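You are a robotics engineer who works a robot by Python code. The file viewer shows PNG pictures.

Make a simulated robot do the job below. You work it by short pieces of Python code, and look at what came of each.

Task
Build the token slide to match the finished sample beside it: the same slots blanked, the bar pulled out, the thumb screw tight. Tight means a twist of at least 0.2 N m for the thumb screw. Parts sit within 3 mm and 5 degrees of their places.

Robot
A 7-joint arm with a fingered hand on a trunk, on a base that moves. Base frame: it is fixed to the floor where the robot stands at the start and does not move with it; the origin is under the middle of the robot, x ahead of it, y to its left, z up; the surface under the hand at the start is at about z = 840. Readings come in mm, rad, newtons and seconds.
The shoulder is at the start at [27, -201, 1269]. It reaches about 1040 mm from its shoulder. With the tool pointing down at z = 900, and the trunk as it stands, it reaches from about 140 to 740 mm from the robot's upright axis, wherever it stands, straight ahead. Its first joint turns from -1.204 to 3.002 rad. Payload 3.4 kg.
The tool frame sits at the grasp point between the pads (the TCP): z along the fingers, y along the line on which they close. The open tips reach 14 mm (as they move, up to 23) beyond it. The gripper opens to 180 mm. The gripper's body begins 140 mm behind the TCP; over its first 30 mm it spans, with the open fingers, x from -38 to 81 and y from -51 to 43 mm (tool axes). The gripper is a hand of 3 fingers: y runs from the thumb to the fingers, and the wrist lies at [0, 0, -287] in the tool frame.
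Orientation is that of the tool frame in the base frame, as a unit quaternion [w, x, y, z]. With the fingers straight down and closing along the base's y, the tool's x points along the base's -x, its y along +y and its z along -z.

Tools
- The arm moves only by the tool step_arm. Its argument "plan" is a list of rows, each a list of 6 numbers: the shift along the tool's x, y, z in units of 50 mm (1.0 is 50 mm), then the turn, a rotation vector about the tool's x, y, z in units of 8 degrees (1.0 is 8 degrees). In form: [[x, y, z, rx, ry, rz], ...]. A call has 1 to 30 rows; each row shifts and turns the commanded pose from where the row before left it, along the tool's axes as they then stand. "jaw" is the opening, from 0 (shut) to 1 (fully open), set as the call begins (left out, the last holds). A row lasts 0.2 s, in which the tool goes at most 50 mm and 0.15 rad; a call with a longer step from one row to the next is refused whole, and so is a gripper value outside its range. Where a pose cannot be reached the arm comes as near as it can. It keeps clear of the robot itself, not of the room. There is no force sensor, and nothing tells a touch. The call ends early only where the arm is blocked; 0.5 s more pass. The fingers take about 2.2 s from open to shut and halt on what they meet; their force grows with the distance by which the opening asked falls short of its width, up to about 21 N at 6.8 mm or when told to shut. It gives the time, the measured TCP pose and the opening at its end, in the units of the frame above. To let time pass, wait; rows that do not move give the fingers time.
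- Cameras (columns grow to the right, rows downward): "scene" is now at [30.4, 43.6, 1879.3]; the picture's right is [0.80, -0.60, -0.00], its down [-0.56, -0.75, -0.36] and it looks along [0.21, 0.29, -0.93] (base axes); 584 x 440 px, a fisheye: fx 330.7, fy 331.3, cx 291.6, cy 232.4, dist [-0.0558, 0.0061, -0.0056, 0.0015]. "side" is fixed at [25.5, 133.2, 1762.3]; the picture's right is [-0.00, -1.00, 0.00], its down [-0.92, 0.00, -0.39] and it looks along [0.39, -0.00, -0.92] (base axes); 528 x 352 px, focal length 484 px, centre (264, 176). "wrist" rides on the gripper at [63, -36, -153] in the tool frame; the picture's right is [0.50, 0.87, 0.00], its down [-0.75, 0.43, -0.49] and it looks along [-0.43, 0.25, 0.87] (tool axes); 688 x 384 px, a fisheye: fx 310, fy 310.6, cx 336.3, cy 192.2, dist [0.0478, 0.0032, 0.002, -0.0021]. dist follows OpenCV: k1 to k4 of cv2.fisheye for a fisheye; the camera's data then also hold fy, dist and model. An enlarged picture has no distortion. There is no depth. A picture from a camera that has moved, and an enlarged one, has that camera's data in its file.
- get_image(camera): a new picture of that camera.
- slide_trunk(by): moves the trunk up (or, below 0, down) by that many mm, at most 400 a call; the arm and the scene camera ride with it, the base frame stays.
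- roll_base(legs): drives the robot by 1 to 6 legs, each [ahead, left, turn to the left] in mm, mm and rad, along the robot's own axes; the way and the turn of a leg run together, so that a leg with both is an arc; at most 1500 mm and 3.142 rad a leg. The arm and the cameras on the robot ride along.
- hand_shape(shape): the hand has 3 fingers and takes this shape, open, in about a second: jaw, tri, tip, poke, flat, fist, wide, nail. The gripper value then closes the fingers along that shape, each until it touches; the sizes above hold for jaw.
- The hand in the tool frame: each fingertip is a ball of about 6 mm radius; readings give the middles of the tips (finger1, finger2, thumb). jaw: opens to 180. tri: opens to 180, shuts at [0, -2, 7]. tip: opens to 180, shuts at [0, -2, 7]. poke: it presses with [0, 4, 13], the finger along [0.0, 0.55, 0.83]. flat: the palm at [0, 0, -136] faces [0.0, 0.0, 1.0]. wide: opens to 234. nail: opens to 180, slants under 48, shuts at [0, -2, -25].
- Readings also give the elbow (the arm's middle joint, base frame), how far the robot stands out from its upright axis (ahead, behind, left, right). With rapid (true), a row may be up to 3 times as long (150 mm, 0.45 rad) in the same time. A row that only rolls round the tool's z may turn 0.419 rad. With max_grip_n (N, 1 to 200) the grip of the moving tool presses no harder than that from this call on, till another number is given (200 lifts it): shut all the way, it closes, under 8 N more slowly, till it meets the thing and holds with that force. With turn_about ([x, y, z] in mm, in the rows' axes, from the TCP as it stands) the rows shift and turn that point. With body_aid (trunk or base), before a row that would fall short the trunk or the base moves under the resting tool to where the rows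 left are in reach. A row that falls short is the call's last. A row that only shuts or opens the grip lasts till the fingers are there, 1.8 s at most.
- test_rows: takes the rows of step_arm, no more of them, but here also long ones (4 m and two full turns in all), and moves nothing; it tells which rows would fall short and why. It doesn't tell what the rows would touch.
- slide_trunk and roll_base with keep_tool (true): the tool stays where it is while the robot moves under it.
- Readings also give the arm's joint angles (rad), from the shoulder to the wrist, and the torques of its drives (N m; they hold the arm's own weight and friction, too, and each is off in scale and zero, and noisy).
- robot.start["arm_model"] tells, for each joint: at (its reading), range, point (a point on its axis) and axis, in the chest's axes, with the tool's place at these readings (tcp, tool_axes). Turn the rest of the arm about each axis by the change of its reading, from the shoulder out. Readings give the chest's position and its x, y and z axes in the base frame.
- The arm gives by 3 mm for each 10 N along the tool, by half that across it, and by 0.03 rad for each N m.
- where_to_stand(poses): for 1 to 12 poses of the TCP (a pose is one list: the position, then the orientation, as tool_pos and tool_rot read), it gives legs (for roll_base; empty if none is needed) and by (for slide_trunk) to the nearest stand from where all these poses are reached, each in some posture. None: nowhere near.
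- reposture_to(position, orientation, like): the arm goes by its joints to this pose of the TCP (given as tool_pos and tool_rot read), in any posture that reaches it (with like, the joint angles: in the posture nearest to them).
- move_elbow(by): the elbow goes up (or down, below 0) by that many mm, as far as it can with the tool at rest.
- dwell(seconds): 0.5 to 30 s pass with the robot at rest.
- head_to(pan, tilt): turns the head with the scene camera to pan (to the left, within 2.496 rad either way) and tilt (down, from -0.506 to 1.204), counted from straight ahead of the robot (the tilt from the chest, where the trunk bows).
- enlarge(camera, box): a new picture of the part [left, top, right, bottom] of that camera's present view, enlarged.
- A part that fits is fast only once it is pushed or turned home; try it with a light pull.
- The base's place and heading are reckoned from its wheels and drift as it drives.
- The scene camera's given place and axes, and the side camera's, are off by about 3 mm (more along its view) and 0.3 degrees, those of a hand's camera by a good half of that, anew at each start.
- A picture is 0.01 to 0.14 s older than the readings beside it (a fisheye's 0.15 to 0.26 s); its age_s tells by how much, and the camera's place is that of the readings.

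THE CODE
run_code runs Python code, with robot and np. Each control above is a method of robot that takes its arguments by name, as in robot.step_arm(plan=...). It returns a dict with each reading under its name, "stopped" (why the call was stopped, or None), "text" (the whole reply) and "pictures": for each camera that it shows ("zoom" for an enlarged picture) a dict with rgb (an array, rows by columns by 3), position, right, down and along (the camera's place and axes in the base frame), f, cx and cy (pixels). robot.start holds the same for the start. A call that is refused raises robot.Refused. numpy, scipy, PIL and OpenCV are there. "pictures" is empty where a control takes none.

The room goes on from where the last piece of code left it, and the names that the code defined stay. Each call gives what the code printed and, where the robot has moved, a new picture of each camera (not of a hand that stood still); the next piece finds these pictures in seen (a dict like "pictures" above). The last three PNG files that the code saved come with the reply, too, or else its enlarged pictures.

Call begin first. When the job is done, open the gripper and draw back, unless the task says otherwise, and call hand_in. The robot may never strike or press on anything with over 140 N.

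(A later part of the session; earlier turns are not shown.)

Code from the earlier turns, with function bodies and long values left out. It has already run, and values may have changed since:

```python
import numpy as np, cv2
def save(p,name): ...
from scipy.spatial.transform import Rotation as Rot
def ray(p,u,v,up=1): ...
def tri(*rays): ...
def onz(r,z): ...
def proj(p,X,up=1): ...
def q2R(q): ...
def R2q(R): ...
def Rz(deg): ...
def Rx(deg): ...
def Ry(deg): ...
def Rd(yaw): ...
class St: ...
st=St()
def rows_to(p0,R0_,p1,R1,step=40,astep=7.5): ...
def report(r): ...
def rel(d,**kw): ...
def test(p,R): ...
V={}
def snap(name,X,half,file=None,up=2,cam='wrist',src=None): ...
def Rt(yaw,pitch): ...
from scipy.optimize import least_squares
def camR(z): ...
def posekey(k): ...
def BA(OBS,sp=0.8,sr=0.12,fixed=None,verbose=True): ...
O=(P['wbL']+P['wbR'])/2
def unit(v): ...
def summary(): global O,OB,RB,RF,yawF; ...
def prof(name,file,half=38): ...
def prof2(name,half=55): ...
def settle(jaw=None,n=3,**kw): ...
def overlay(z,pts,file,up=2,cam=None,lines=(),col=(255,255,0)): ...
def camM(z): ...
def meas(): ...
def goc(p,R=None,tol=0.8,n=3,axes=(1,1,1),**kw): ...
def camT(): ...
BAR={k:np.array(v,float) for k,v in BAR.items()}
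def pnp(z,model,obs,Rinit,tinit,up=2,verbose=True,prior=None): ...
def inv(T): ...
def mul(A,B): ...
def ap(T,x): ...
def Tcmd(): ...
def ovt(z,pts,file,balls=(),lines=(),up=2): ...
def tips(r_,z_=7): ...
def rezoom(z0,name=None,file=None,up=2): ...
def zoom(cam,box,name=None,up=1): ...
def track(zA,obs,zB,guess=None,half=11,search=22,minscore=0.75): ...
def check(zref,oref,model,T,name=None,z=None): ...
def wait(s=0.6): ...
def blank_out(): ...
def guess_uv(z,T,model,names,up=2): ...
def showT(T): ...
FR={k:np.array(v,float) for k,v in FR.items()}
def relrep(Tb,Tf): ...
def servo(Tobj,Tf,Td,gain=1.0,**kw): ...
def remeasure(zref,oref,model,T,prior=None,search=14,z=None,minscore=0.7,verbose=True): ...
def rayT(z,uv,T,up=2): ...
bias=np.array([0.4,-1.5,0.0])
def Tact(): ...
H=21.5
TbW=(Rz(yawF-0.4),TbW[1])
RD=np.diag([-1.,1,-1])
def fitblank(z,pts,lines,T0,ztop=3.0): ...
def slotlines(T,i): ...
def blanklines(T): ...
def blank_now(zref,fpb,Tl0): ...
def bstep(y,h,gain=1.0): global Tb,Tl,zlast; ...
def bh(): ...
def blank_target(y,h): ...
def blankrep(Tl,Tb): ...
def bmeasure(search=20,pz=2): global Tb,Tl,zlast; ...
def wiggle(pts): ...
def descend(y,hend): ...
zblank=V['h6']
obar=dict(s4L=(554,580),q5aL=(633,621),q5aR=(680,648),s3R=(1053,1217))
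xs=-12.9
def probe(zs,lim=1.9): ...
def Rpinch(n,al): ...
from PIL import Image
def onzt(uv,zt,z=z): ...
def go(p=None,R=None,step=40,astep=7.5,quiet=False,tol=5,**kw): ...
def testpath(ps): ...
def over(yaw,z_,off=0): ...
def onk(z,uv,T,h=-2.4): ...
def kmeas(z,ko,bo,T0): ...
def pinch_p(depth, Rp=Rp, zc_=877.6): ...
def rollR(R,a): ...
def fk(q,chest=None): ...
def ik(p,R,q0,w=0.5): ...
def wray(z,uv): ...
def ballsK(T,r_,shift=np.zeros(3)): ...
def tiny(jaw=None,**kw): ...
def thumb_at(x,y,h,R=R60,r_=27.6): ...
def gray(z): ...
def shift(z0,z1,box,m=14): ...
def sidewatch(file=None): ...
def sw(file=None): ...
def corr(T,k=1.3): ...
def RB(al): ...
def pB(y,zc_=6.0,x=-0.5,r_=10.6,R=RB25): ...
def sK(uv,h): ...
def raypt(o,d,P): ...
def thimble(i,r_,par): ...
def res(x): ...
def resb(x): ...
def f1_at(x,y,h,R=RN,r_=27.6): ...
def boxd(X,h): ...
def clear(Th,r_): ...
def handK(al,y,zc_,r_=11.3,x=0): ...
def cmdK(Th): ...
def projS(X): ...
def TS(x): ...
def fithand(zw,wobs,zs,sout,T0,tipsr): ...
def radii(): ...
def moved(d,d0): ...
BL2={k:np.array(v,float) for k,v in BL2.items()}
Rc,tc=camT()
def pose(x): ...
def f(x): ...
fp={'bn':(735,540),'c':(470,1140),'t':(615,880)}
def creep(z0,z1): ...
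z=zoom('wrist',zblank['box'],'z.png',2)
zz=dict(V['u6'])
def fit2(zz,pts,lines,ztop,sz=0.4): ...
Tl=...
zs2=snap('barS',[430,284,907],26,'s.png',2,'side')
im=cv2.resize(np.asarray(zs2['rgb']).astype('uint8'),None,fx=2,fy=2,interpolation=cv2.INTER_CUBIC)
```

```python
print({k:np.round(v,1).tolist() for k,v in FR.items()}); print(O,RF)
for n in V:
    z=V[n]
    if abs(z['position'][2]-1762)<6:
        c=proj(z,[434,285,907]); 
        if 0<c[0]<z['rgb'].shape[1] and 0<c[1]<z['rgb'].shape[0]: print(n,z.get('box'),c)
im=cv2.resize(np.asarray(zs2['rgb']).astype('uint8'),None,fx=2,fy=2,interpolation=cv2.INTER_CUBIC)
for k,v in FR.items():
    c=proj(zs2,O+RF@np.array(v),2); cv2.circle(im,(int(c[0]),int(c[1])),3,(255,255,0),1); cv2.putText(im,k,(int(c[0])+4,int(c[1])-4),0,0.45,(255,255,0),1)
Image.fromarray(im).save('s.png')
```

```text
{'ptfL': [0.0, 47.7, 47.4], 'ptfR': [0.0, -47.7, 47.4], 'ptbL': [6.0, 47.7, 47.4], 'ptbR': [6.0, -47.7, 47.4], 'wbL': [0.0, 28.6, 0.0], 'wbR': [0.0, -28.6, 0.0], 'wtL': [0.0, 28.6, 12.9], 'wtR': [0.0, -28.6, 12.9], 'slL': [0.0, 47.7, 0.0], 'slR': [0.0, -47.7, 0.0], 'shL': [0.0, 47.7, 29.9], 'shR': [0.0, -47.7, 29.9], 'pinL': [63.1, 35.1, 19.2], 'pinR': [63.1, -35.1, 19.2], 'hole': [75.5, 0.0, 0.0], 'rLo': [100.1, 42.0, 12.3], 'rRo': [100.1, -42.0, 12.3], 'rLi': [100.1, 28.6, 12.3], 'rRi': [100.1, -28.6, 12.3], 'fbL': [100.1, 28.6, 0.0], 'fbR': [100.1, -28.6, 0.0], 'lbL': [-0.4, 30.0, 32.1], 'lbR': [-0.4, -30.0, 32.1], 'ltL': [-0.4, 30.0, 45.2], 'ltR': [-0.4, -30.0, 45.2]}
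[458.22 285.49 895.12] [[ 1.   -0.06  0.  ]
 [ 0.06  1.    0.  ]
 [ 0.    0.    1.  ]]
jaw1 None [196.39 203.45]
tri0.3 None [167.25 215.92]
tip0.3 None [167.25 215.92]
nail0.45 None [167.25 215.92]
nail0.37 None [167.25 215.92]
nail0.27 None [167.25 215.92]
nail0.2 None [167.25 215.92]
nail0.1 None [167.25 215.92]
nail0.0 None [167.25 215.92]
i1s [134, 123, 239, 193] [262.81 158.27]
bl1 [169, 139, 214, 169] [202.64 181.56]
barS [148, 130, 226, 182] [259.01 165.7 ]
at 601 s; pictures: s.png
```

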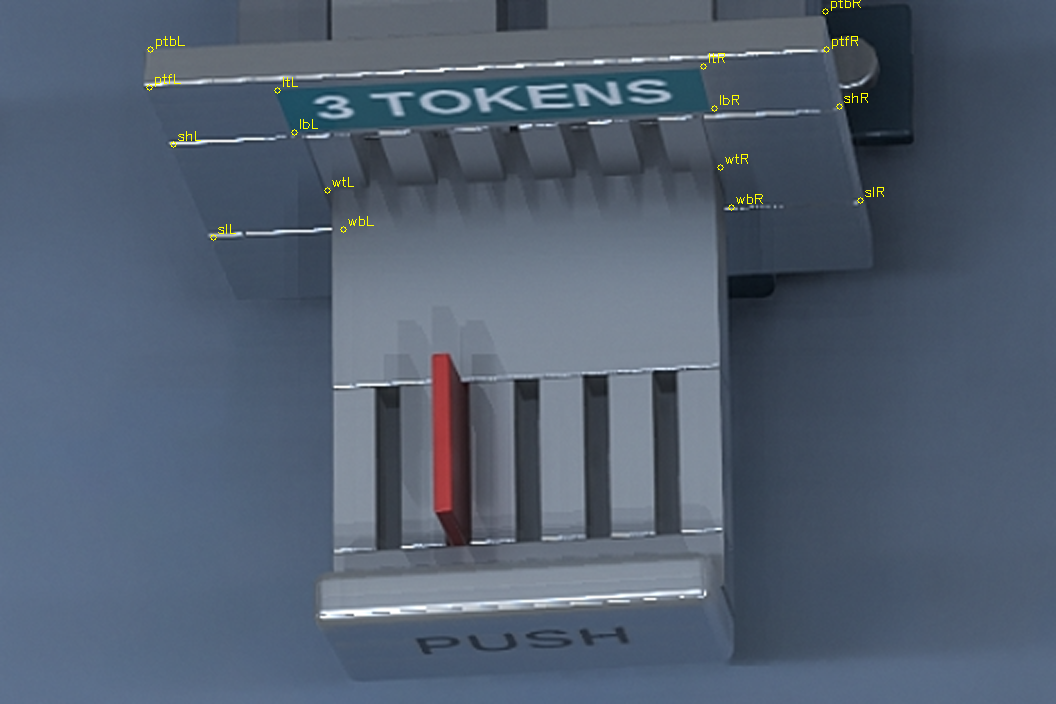

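```python
TF=(RF,O)
def barpose(s_,th,y=0,yaw=0):   # pivot at the window's bottom front edge
    R=Ry(-th)@Rz(yaw); return R,Ry(-th)@np.array([s_,y,12.0])
sobs={'s3L':(719,366),'s3R':(333,387),'s4L':(722,530),'s4R':(334,552),'q1bR':(376,386),'q5bL':(677,370),'q5aL':(680,532),'q1aR':(376,549),'x1':(706,594),'x2':(433,354)}
def f(x): return np.concatenate([proj(zs2,ap(mul(TF,barpose(*x)),BAR[k]),2)+[-2,0]-v for k,v in sobs.items()])
s=least_squares(f,[-28,3,0,0],loss='soft_l1'); print(s.x,s.fun.round(0))
z=zoom('side',[140,90,235,185],'s.png',2)
for n in ('i1s','bl1'):
    a=np.asarray(V[n]['rgb']).astype('uint8'); Image.fromarray(a).resize((a.shape[1]*2,a.shape[0]*2),Image.BICUBIC).save(n+'.png')
```

```text
[-29.33   4.96   0.03  -0.08] [-0. -0. -0.  1.  1. -0. -0. -0. -1.  1.  0. -0.  1. -0. -0.  0. -2.  1.  3. -2.]
at 601 s; pictures: s.png, i1s.png, bl1.png
```

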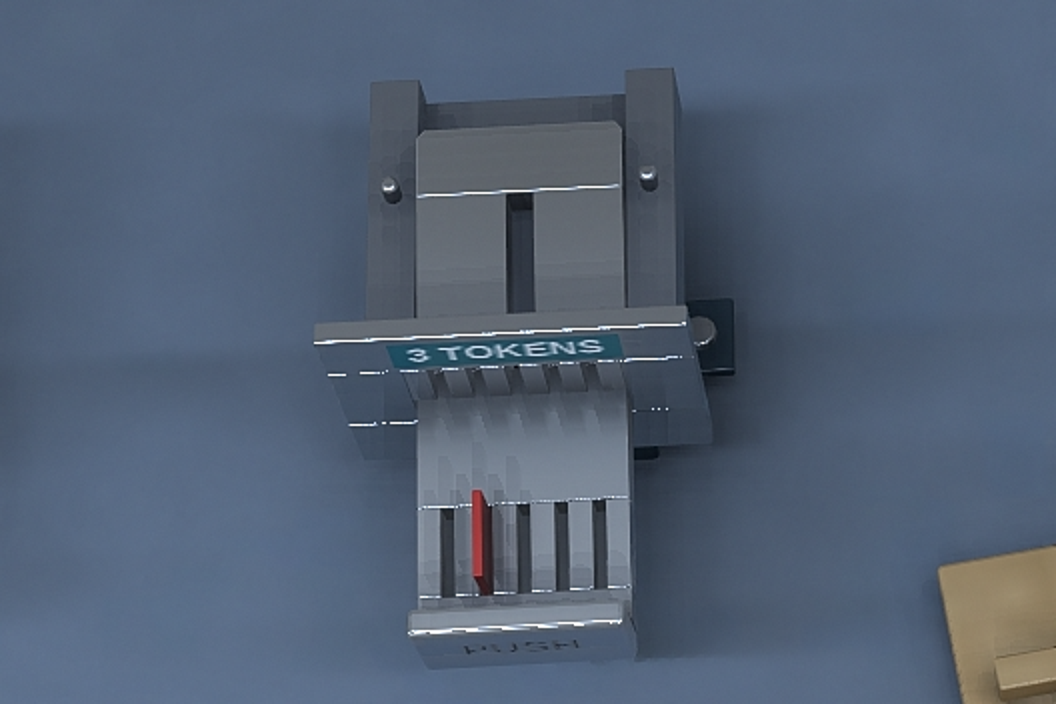

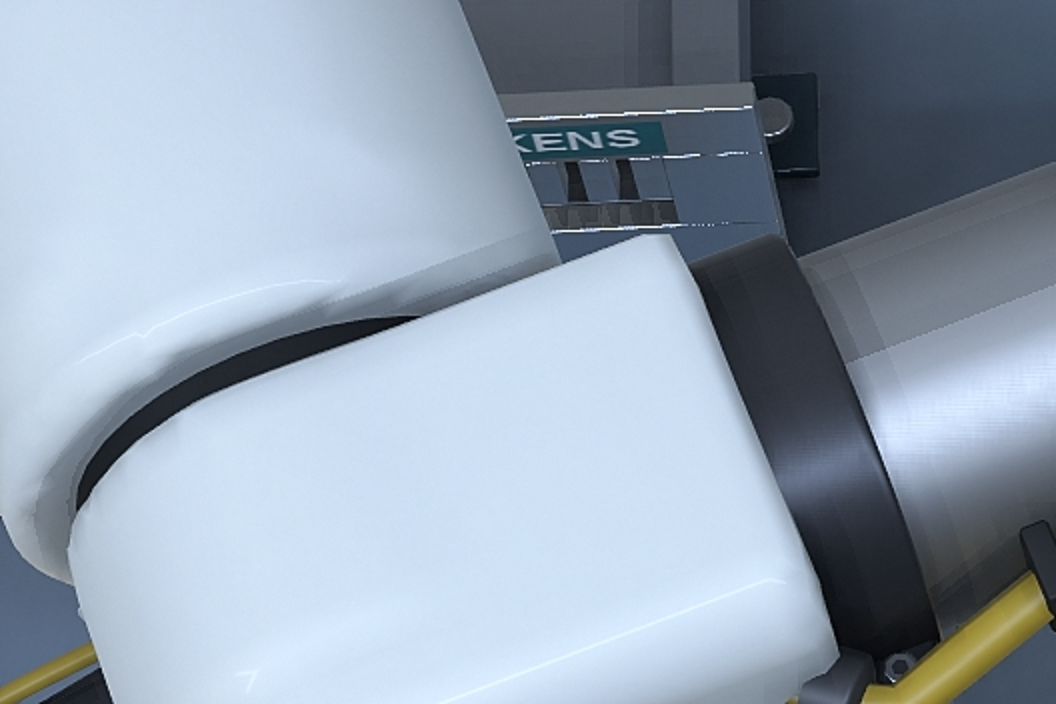

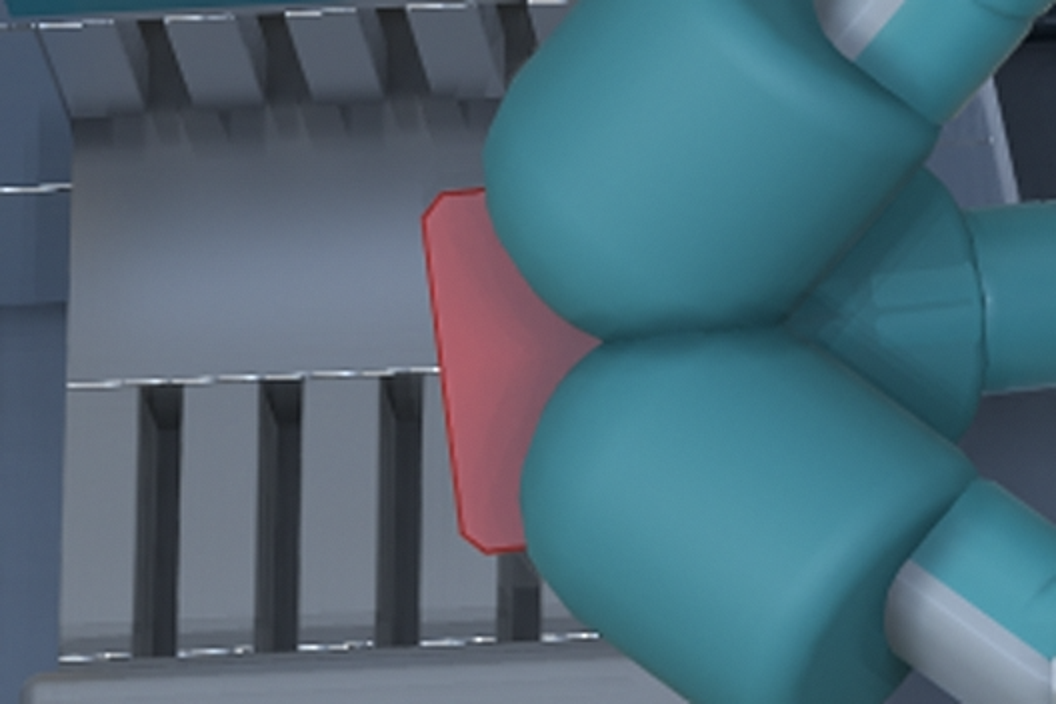

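```python
TbW=mul(TF,barpose(-29.33,4.96)); H=22
print(RD, TbW)
def blank_target(y,h,xs_=-12.7,back=2.5):
    R=Ry(back)@RD; return R,np.array([xs_,y,h])-R@np.array([0,0,22.])
N=mul(mul(TbW,blank_target(-20.1,14)),inv(Tl)); print(N, Rot.from_matrix(N[0]@Rd(3.5).T).as_rotvec(degrees=True))
print(testpath([([360,45,965],st.R),([N[1][0]-5,N[1][1],968],N[0]),(N[1]-bias,N[0])]))
go([360,45,965],step=15,quiet=True)
go([N[1][0]-5,N[1][1],968],N[0],step=20,astep=3); print(st.last['joint angles'])
go(N[1]-bias+[0,0,6],step=5); wait(0.7)
z=rezoom(V['h7'],'v1','z.png'); print(V['h7']['box'])
zb=zoom('wrist',zblank['box'],'z2.png',2); V['v1b']=zb
```

```text
[[-1.  0.  0.]
 [ 0.  1.  0.]
 [ 0.  0. -1.]] (array([[ 0.99, -0.06, -0.09],
       [ 0.06,  1.  , -0.01],
       [ 0.09,  0.  ,  1.  ]]), array([428.02, 283.59, 904.54]))
(array([[-1.  , -0.08,  0.01],
       [-0.08,  1.  , -0.06],
       [-0.01, -0.06, -1.  ]]), array([415.04, 265.48, 942.38])) [-3.54 -0.73  0.99]
every row is in reach
fingertips at the last pose, as now bent (base frame): [[408.0, 268.0, 934.0], [417.0, 269.0, 934.0], [413.0, 257.0, 935.0]]
t 605.9 cmd [410.04 265.48 968.  ] meas-cmd [-3.24 -0.68 -1.4 ] rot err deg [0.01 0.06 0.21] w 6.9 stop None
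[1.215, -0.225, -1.564, 1.529, 1.213, -1.705, 0.087]
t 607.3 cmd [414.64 266.98 948.38] meas-cmd [-2.74 -0.58 -0.68] rot err deg [0.   0.17 0.09] w 6.9 stop None
[276, 70, 416, 210]
at 608 s; pictures: scene, wrist, side, z.png, z2.png
```

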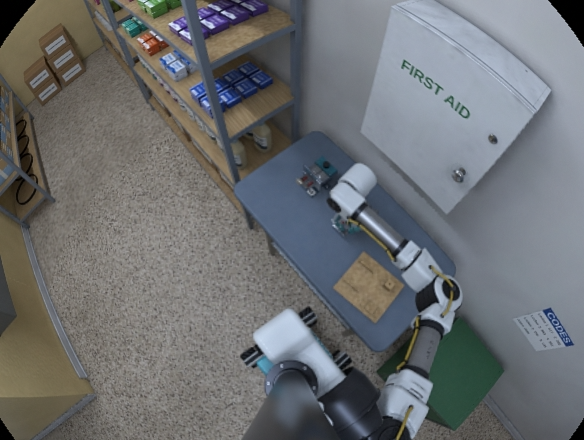

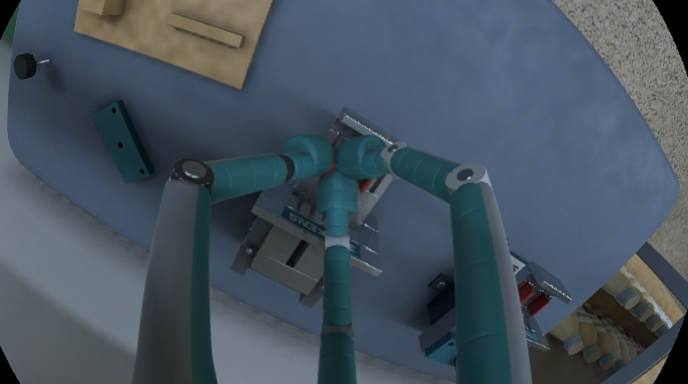

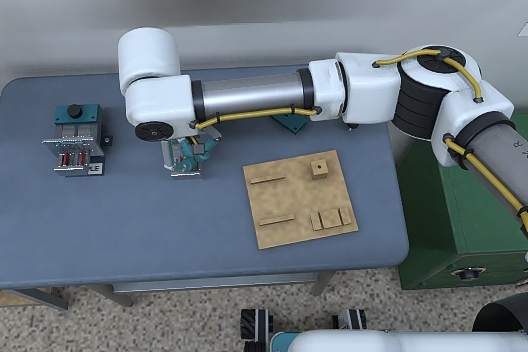

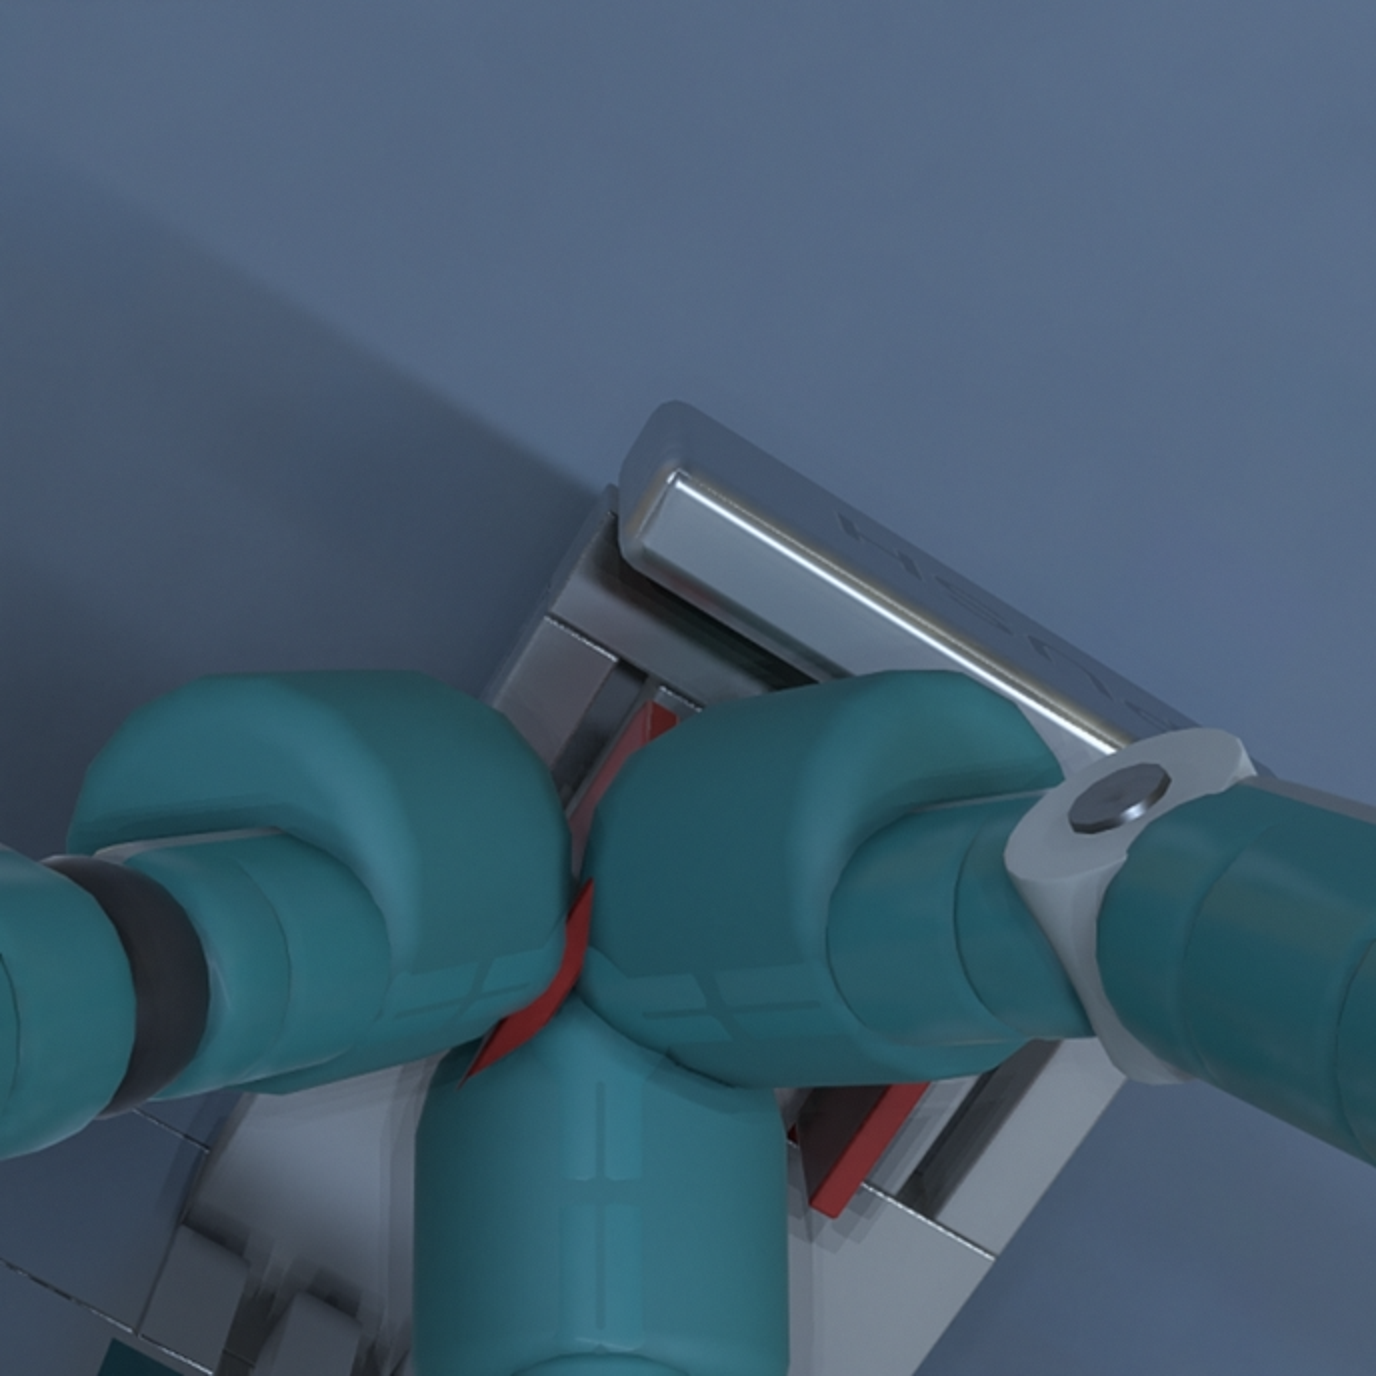

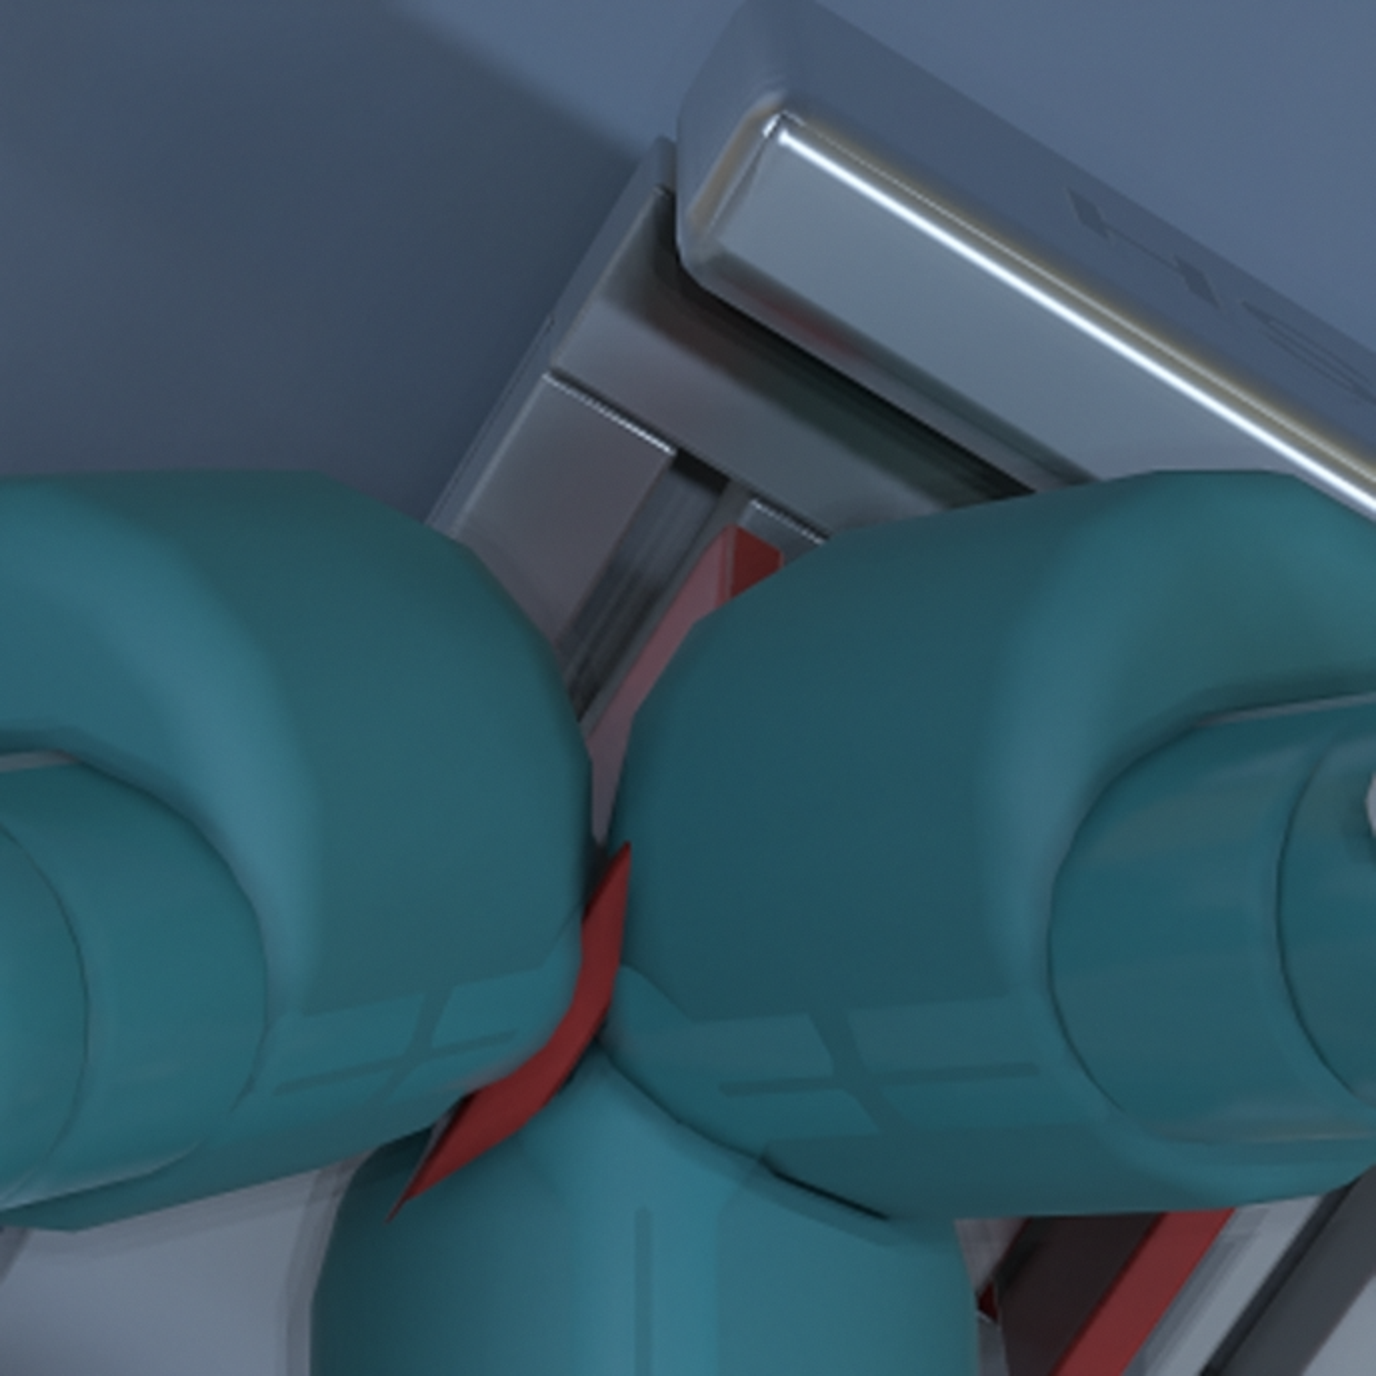

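```python
print(obar)
ob={'s4L':(547,617),'q5aL':(617,657),'q5aR':(658,686),'x1':(676,475),'s3R':(996,1257),'q1bR':(936,1224),'q1bL':(897,1202),'x2':(836,1217),'x3':(812,1203),'s5L':(612,513)}
T0=mul(inv(Tact()),TbW)
Tb=pnp(V['v1'],BAR,ob,*T0,prior=[4,4,2,.5,.5,.5]); print(mul(Tact(),Tb)[1],TbW[1])
def rep(Tl,Tb):
    T=mul(inv(Tb),Tl); print('bottom near',ap(T,[12,0,22]),'far',ap(T,[-12,0,22]),'top',T[1]); return ap(T,[0,0,22])
rep(Tl,Tb)
ovt(V['v1'],{k:ap(Tb,BAR[k]) for k in ob},'o.png')
```

```text
{'s4L': (554, 580), 'q5aL': (633, 621), 'q5aR': (680, 648), 's3R': (1053, 1217), 'x1': (687, 463), 'x2': (872, 1209), 'x3': (846, 1195), 'x5': (920, 1151), 'x6': (870, 468), 'x7': (950, 515), 'x8': (1020, 560), 'x9': (1085, 605), 'x10': (1230, 690)}
pnp rms 3.5 worst s5L 7.1 delta [-3.72 -0.27 -1.87  0.15 -0.52 -0.19]
[431.73 283.78 906.58] [428.02 283.59 904.54]
bottom near [-27.96 -19.99  18.99] far [ -3.99 -20.08  17.73] top [-14.82 -20.08  40.33]
at 608 s; pictures: o.png
```

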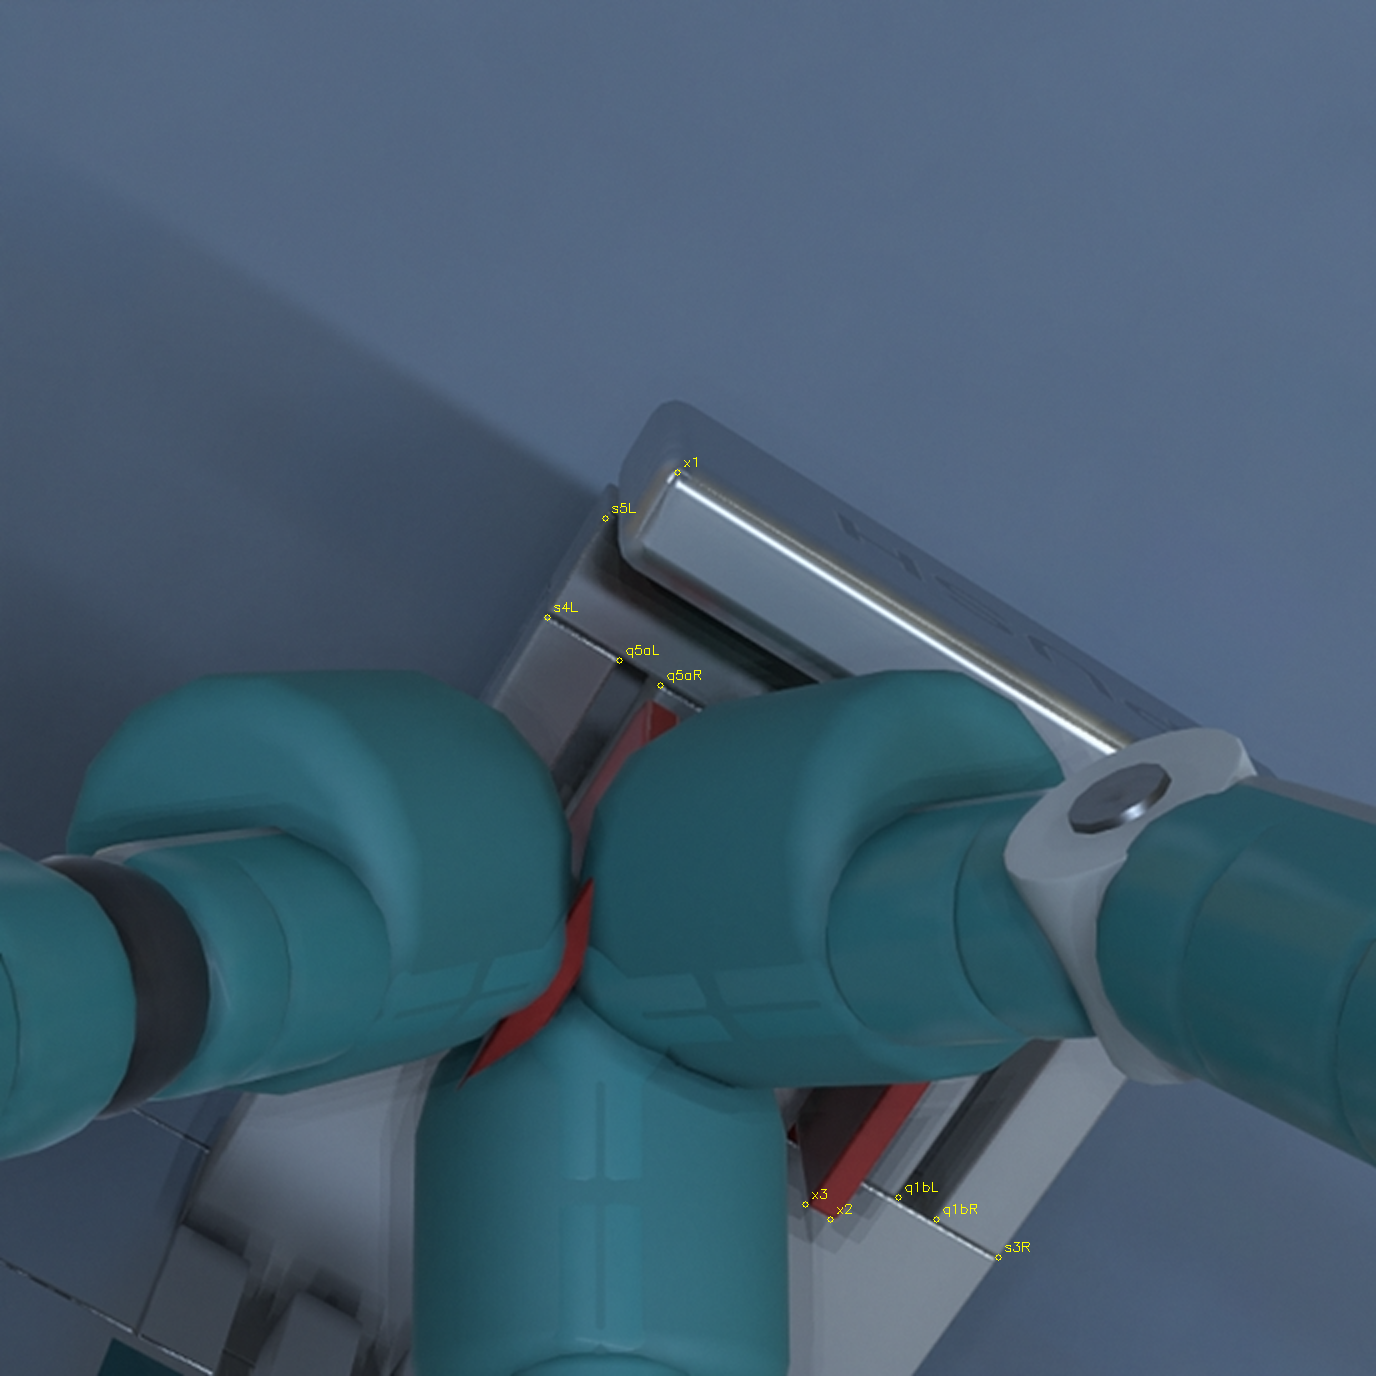

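```python
ob={k:v for k,v in ob.items() if k not in ('x2','x3','s5L')}
Tb=pnp(V['v1'],BAR,ob,*T0,prior=[4,4,2,.3,.3,.3]); rep(Tl,Tb)
MB={}
for k,uv in ob.items():
    o,d_=rayT(V['v1'],uv,Tb); MB[k]=o+d_*(BAR[k][2]-o[2])/d_[2]
for k,uv,zz_ in [('y1',(864,1185),0),('y2',(632,553),17.0)]:
    o,d_=rayT(V['v1'],uv,Tb); MB[k]=o+d_*(zz_-o[2])/d_[2]; ob[k]=uv
print({k:v.round(2) for k,v in MB.items()})
zbar=V['v1']; obar=dict(ob); BAR_old=BAR
def bmove(x,y,h,gain=1.0,step=2):
    global Tb
    d_=ap(Tb,np.array([x,y,h]))-ap(Tl,[0,0,22]); d_[:2]*=gain
    go(st.p+st.R@d_,step=step,quiet=True); Tb=(Tb[0],Tb[1]-d_); wait(0.7)
    Tb,z,o=remeasure(zbar,obar,MB,Tb,prior=[2,2,1.0,.15,.15,.2],search=18)
    return rep(Tl,Tb)
bmove(-12.7,-20.0,10); bmove(-12.7,-20.0,5); bmove(-12.7,-20.0,2.5,0.7)
z=rezoom(V['h7'],'v2','z.png'); zb=zoom('wrist',[322,112,362,152],'z2.png',2); V['v2b']=zb
```

```text
pnp rms 1.76 worst s3R 4.1 delta [-3.58 -0.54 -2.88  0.03  0.02 -0.05]
bottom near [-27.99 -19.8   17.87] far [ -4.01 -19.82  16.83] top [-15.05 -19.82  39.33]
{'s4L': array([-25.16, -27.75,   0.  ]), 'q5aL': array([-25.28, -22.02,   0.  ]), 'q5aR': array([-25.  , -18.43,   0.  ]), 'x1': array([-40.68, -26.88,  17.5 ]), 's3R': array([-0.25, 27.59,  0.  ]), 'q1bR': array([-0.17, 22.04,  0.  ]), 'q1bL': array([-0.16, 18.43,  0.  ]), 'y1': array([-0.04, 15.48,  0.  ]), 'y2': array([-34.95, -26.67,  17.  ])}
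  tracked 9 kept 9 of 9 pnp rms 0.68 worst q1bL 2.1 delta [ 0.6  -0.04  0.04  0.    0.02 -0.03]
bottom near [-24.1  -19.93  10.51] far [ -0.13 -19.97   9.48] top [-11.17 -19.96  31.98]
  tracked 9 kept 9 of 9 pnp rms 1.07 worst y1 3.6 delta [-0.07  0.61 -1.13  0.01  0.01 -0.03]
bottom near [-24.84 -20.65   4.43] far [ -0.86 -20.7    3.41] top [-11.91 -20.69  25.9 ]
  tracked 9 kept 9 of 9 pnp rms 1.04 worst y1 3.1 delta [ 0.02  0.1   0.53 -0.01  0.04  0.05]
bottom near [-24.69 -20.28   3.56] far [ -0.71 -20.31   2.55] top [-11.78 -20.3   25.04]
at 613 s; pictures: scene, wrist, side, z.png, z2.png
```

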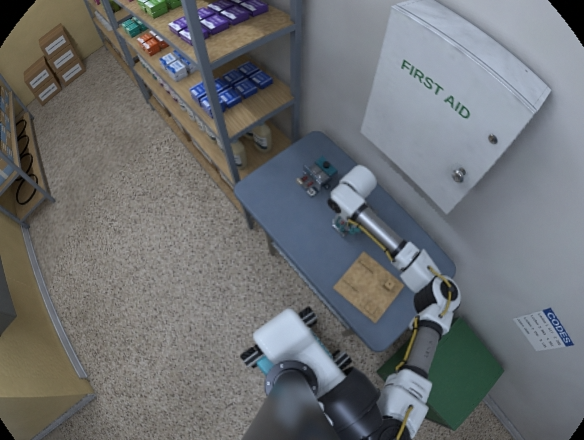

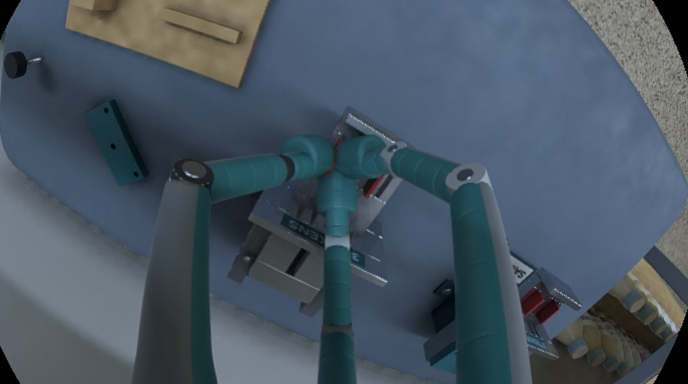

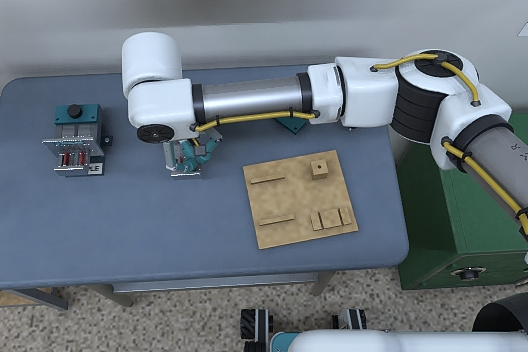

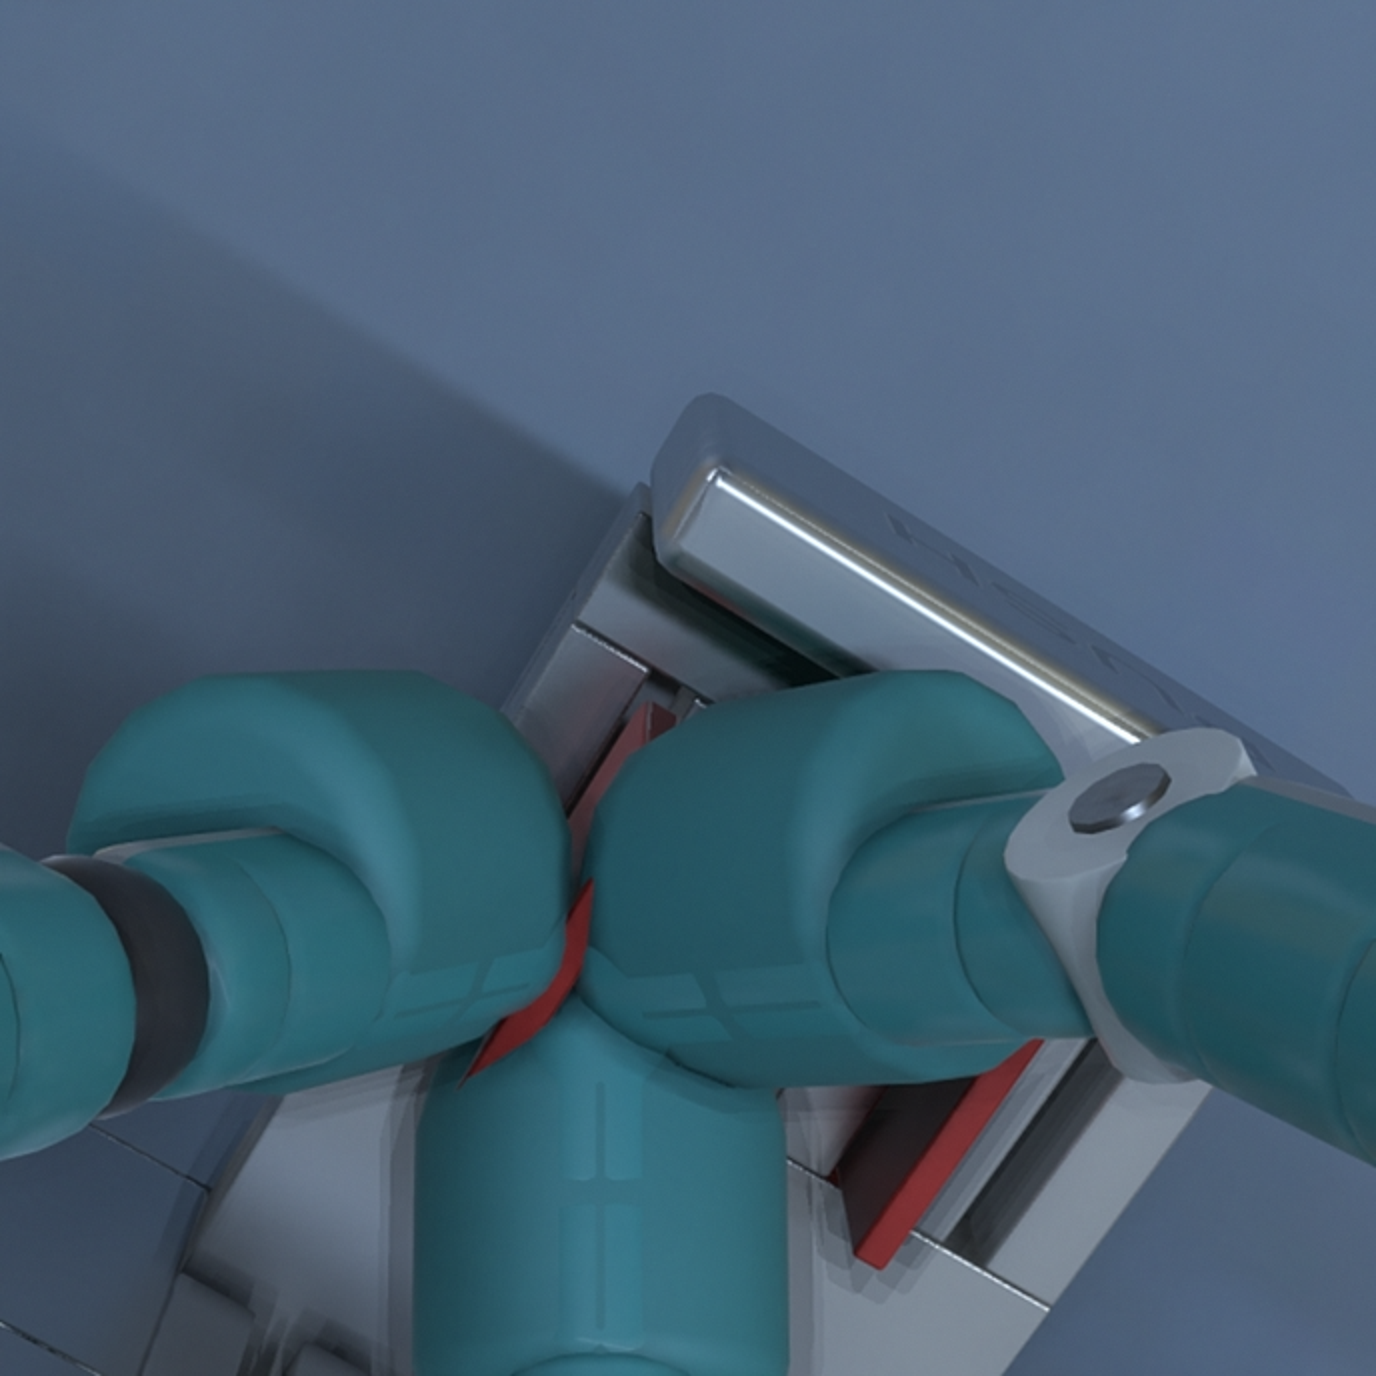

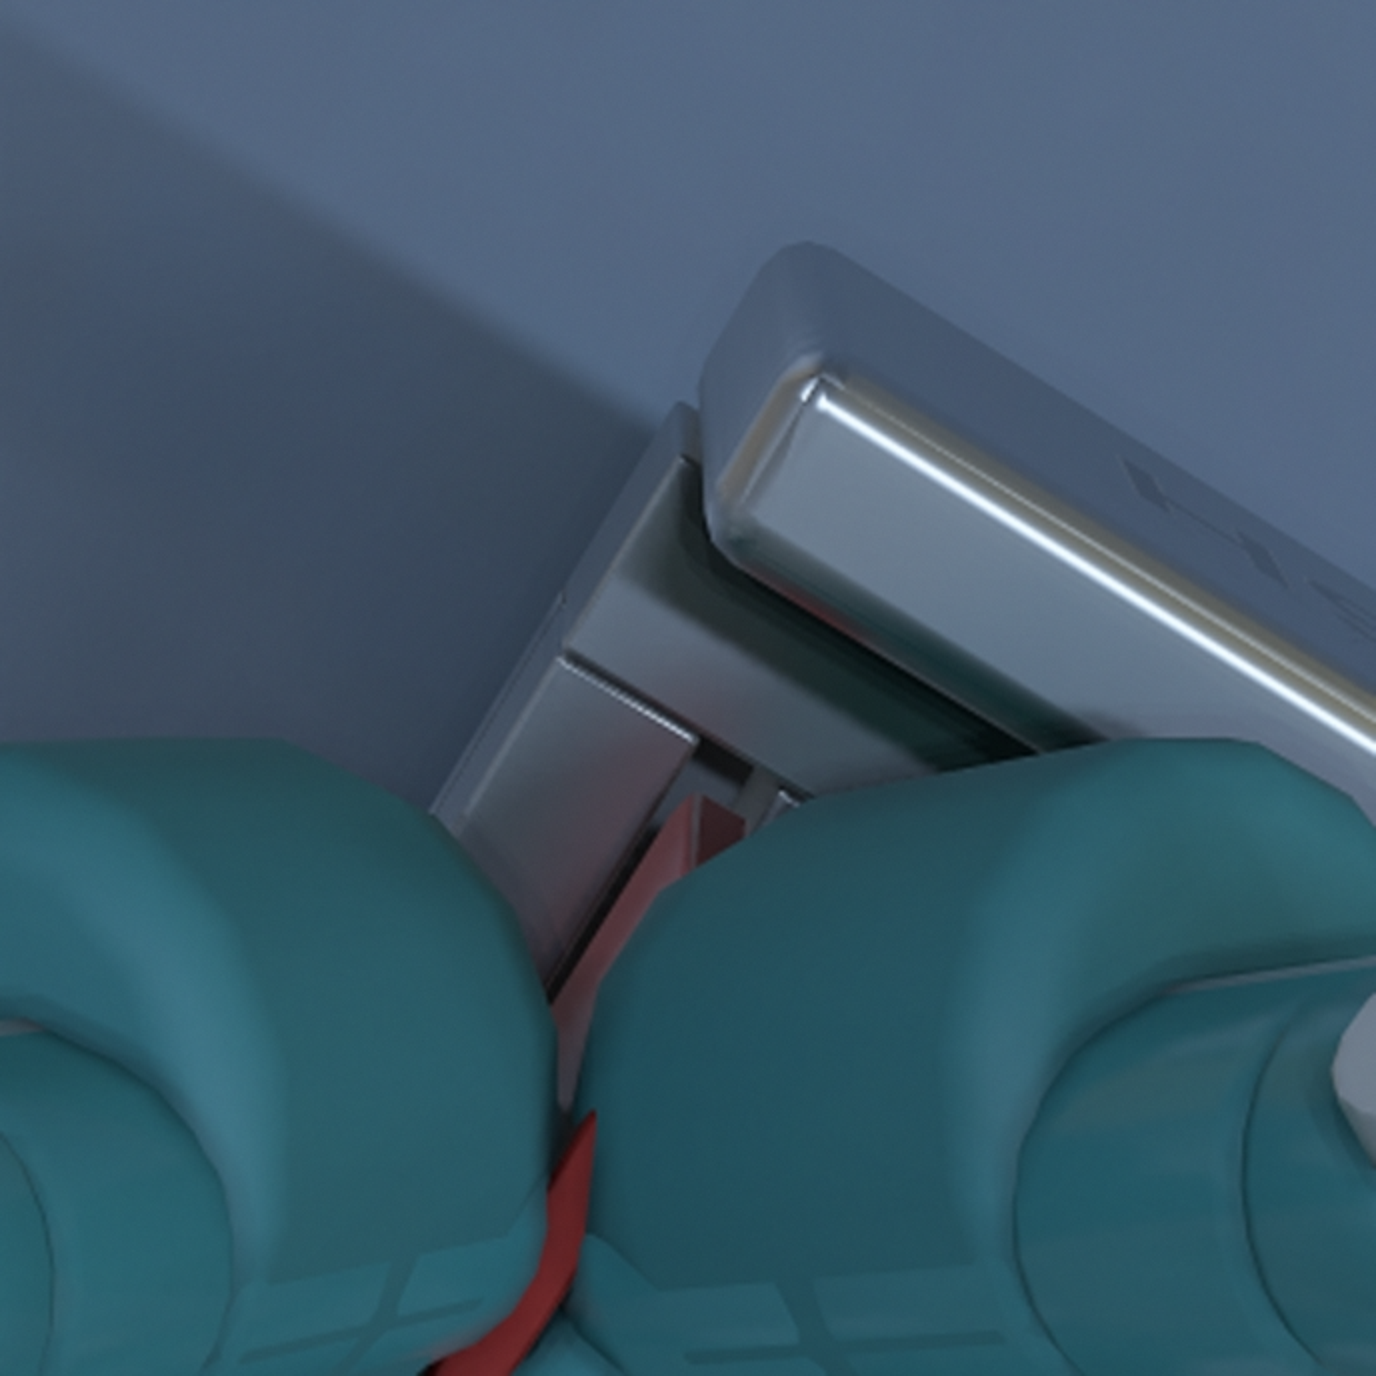

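```python
fpv={'t':(583,925),'c':(505,1035),'th':(400,700),'f1':(930,700)}
def gshift():
    z=rezoom(V['h7']); o=track(V['v2'],fpv,z,half=14,search=12,minscore=0.6); return {k:(np.array(v)-fpv[k]).round(1).tolist() for k,v in o.items()},z
def bh(): return ap(inv(Tb),ap(Tl,[0,0,22]))[2]
def desc(hend,x=-12.7,y=-19.9):
    for i in range(8):
        h0=bh(); ht=max(h0-1.5,hend); b=bmove(x,y,ht,0.5,step=0.75); g,z=gshift(); print('   h',round(b[2],2),g)
        if max(np.abs(g.get(k,[9,9])).max() for k in ('t','c'))>2.5: print('SHIFT'); return False
        if b[2]-ht>1.6: print('LAG'); return False
        if ht<=hend: return True
print(desc(-2.5))
z=rezoom(V['h7'],'v3','z.png'); zb=rezoom(V['v2b'],'v3b','z2.png')
```

```text
tracked 9 kept 9 of 9 pnp rms 1.01 worst y1 3.2 delta [ 0.41 -0.45 -0.17 -0.02  0.01 -0.01]
bottom near [-24.36 -19.68   1.85] far [ -0.38 -19.72   0.85] top [-11.45 -19.7   23.33]
   h 1.35 {'t': [-0.0, -0.1], 'c': [-0.0, -0.0], 'th': [-0.2, 0.6], 'f1': [-0.1, 0.6]}
  tracked 9 kept 9 of 9 pnp rms 1.22 worst y1 3.7 delta [ 0.02 -0.17 -0.17 -0.03  0.01 -0.02]
bottom near [-24.58 -19.67   0.17] far [ -0.6  -19.71  -0.83] top [-11.68 -19.68  21.65]
   h -0.33 {'t': [-0.0, -0.2], 'c': [0.0, 0.0], 'th': [-0.9, 0.7], 'f1': [0.0, 0.5]}
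  tracked 9 kept 8 of 9 pnp rms 1.31 worst y1 3.8 delta [ 0.06  0.16  0.25 -0.01  0.02 -0.01]
bottom near [-24.62 -19.96  -1.08] far [ -0.64 -20.01  -2.07] top [-11.72 -19.97  20.41]
   h -1.58 {'t': [0.0, -0.0], 'c': [0.0, -0.0], 'th': [-0.5, 0.7], 'f1': [0.3, 0.6]}
  tracked 9 kept 9 of 9 pnp rms 1.2 worst y1 3.7 delta [ 0.21 -0.55  0.32 -0.02  0.    0.03]
bottom near [-24.46 -19.38  -1.73] far [ -0.48 -19.42  -2.72] top [-11.56 -19.38  19.76]
   h -2.22 {'t': [-0.1, -0.1], 'c': [-0.0, -0.0], 'th': [4.1, 2.2], 'f1': [0.6, 0.6]}
True
at 619 s; pictures: scene, wrist, side, z.png, z2.png
```

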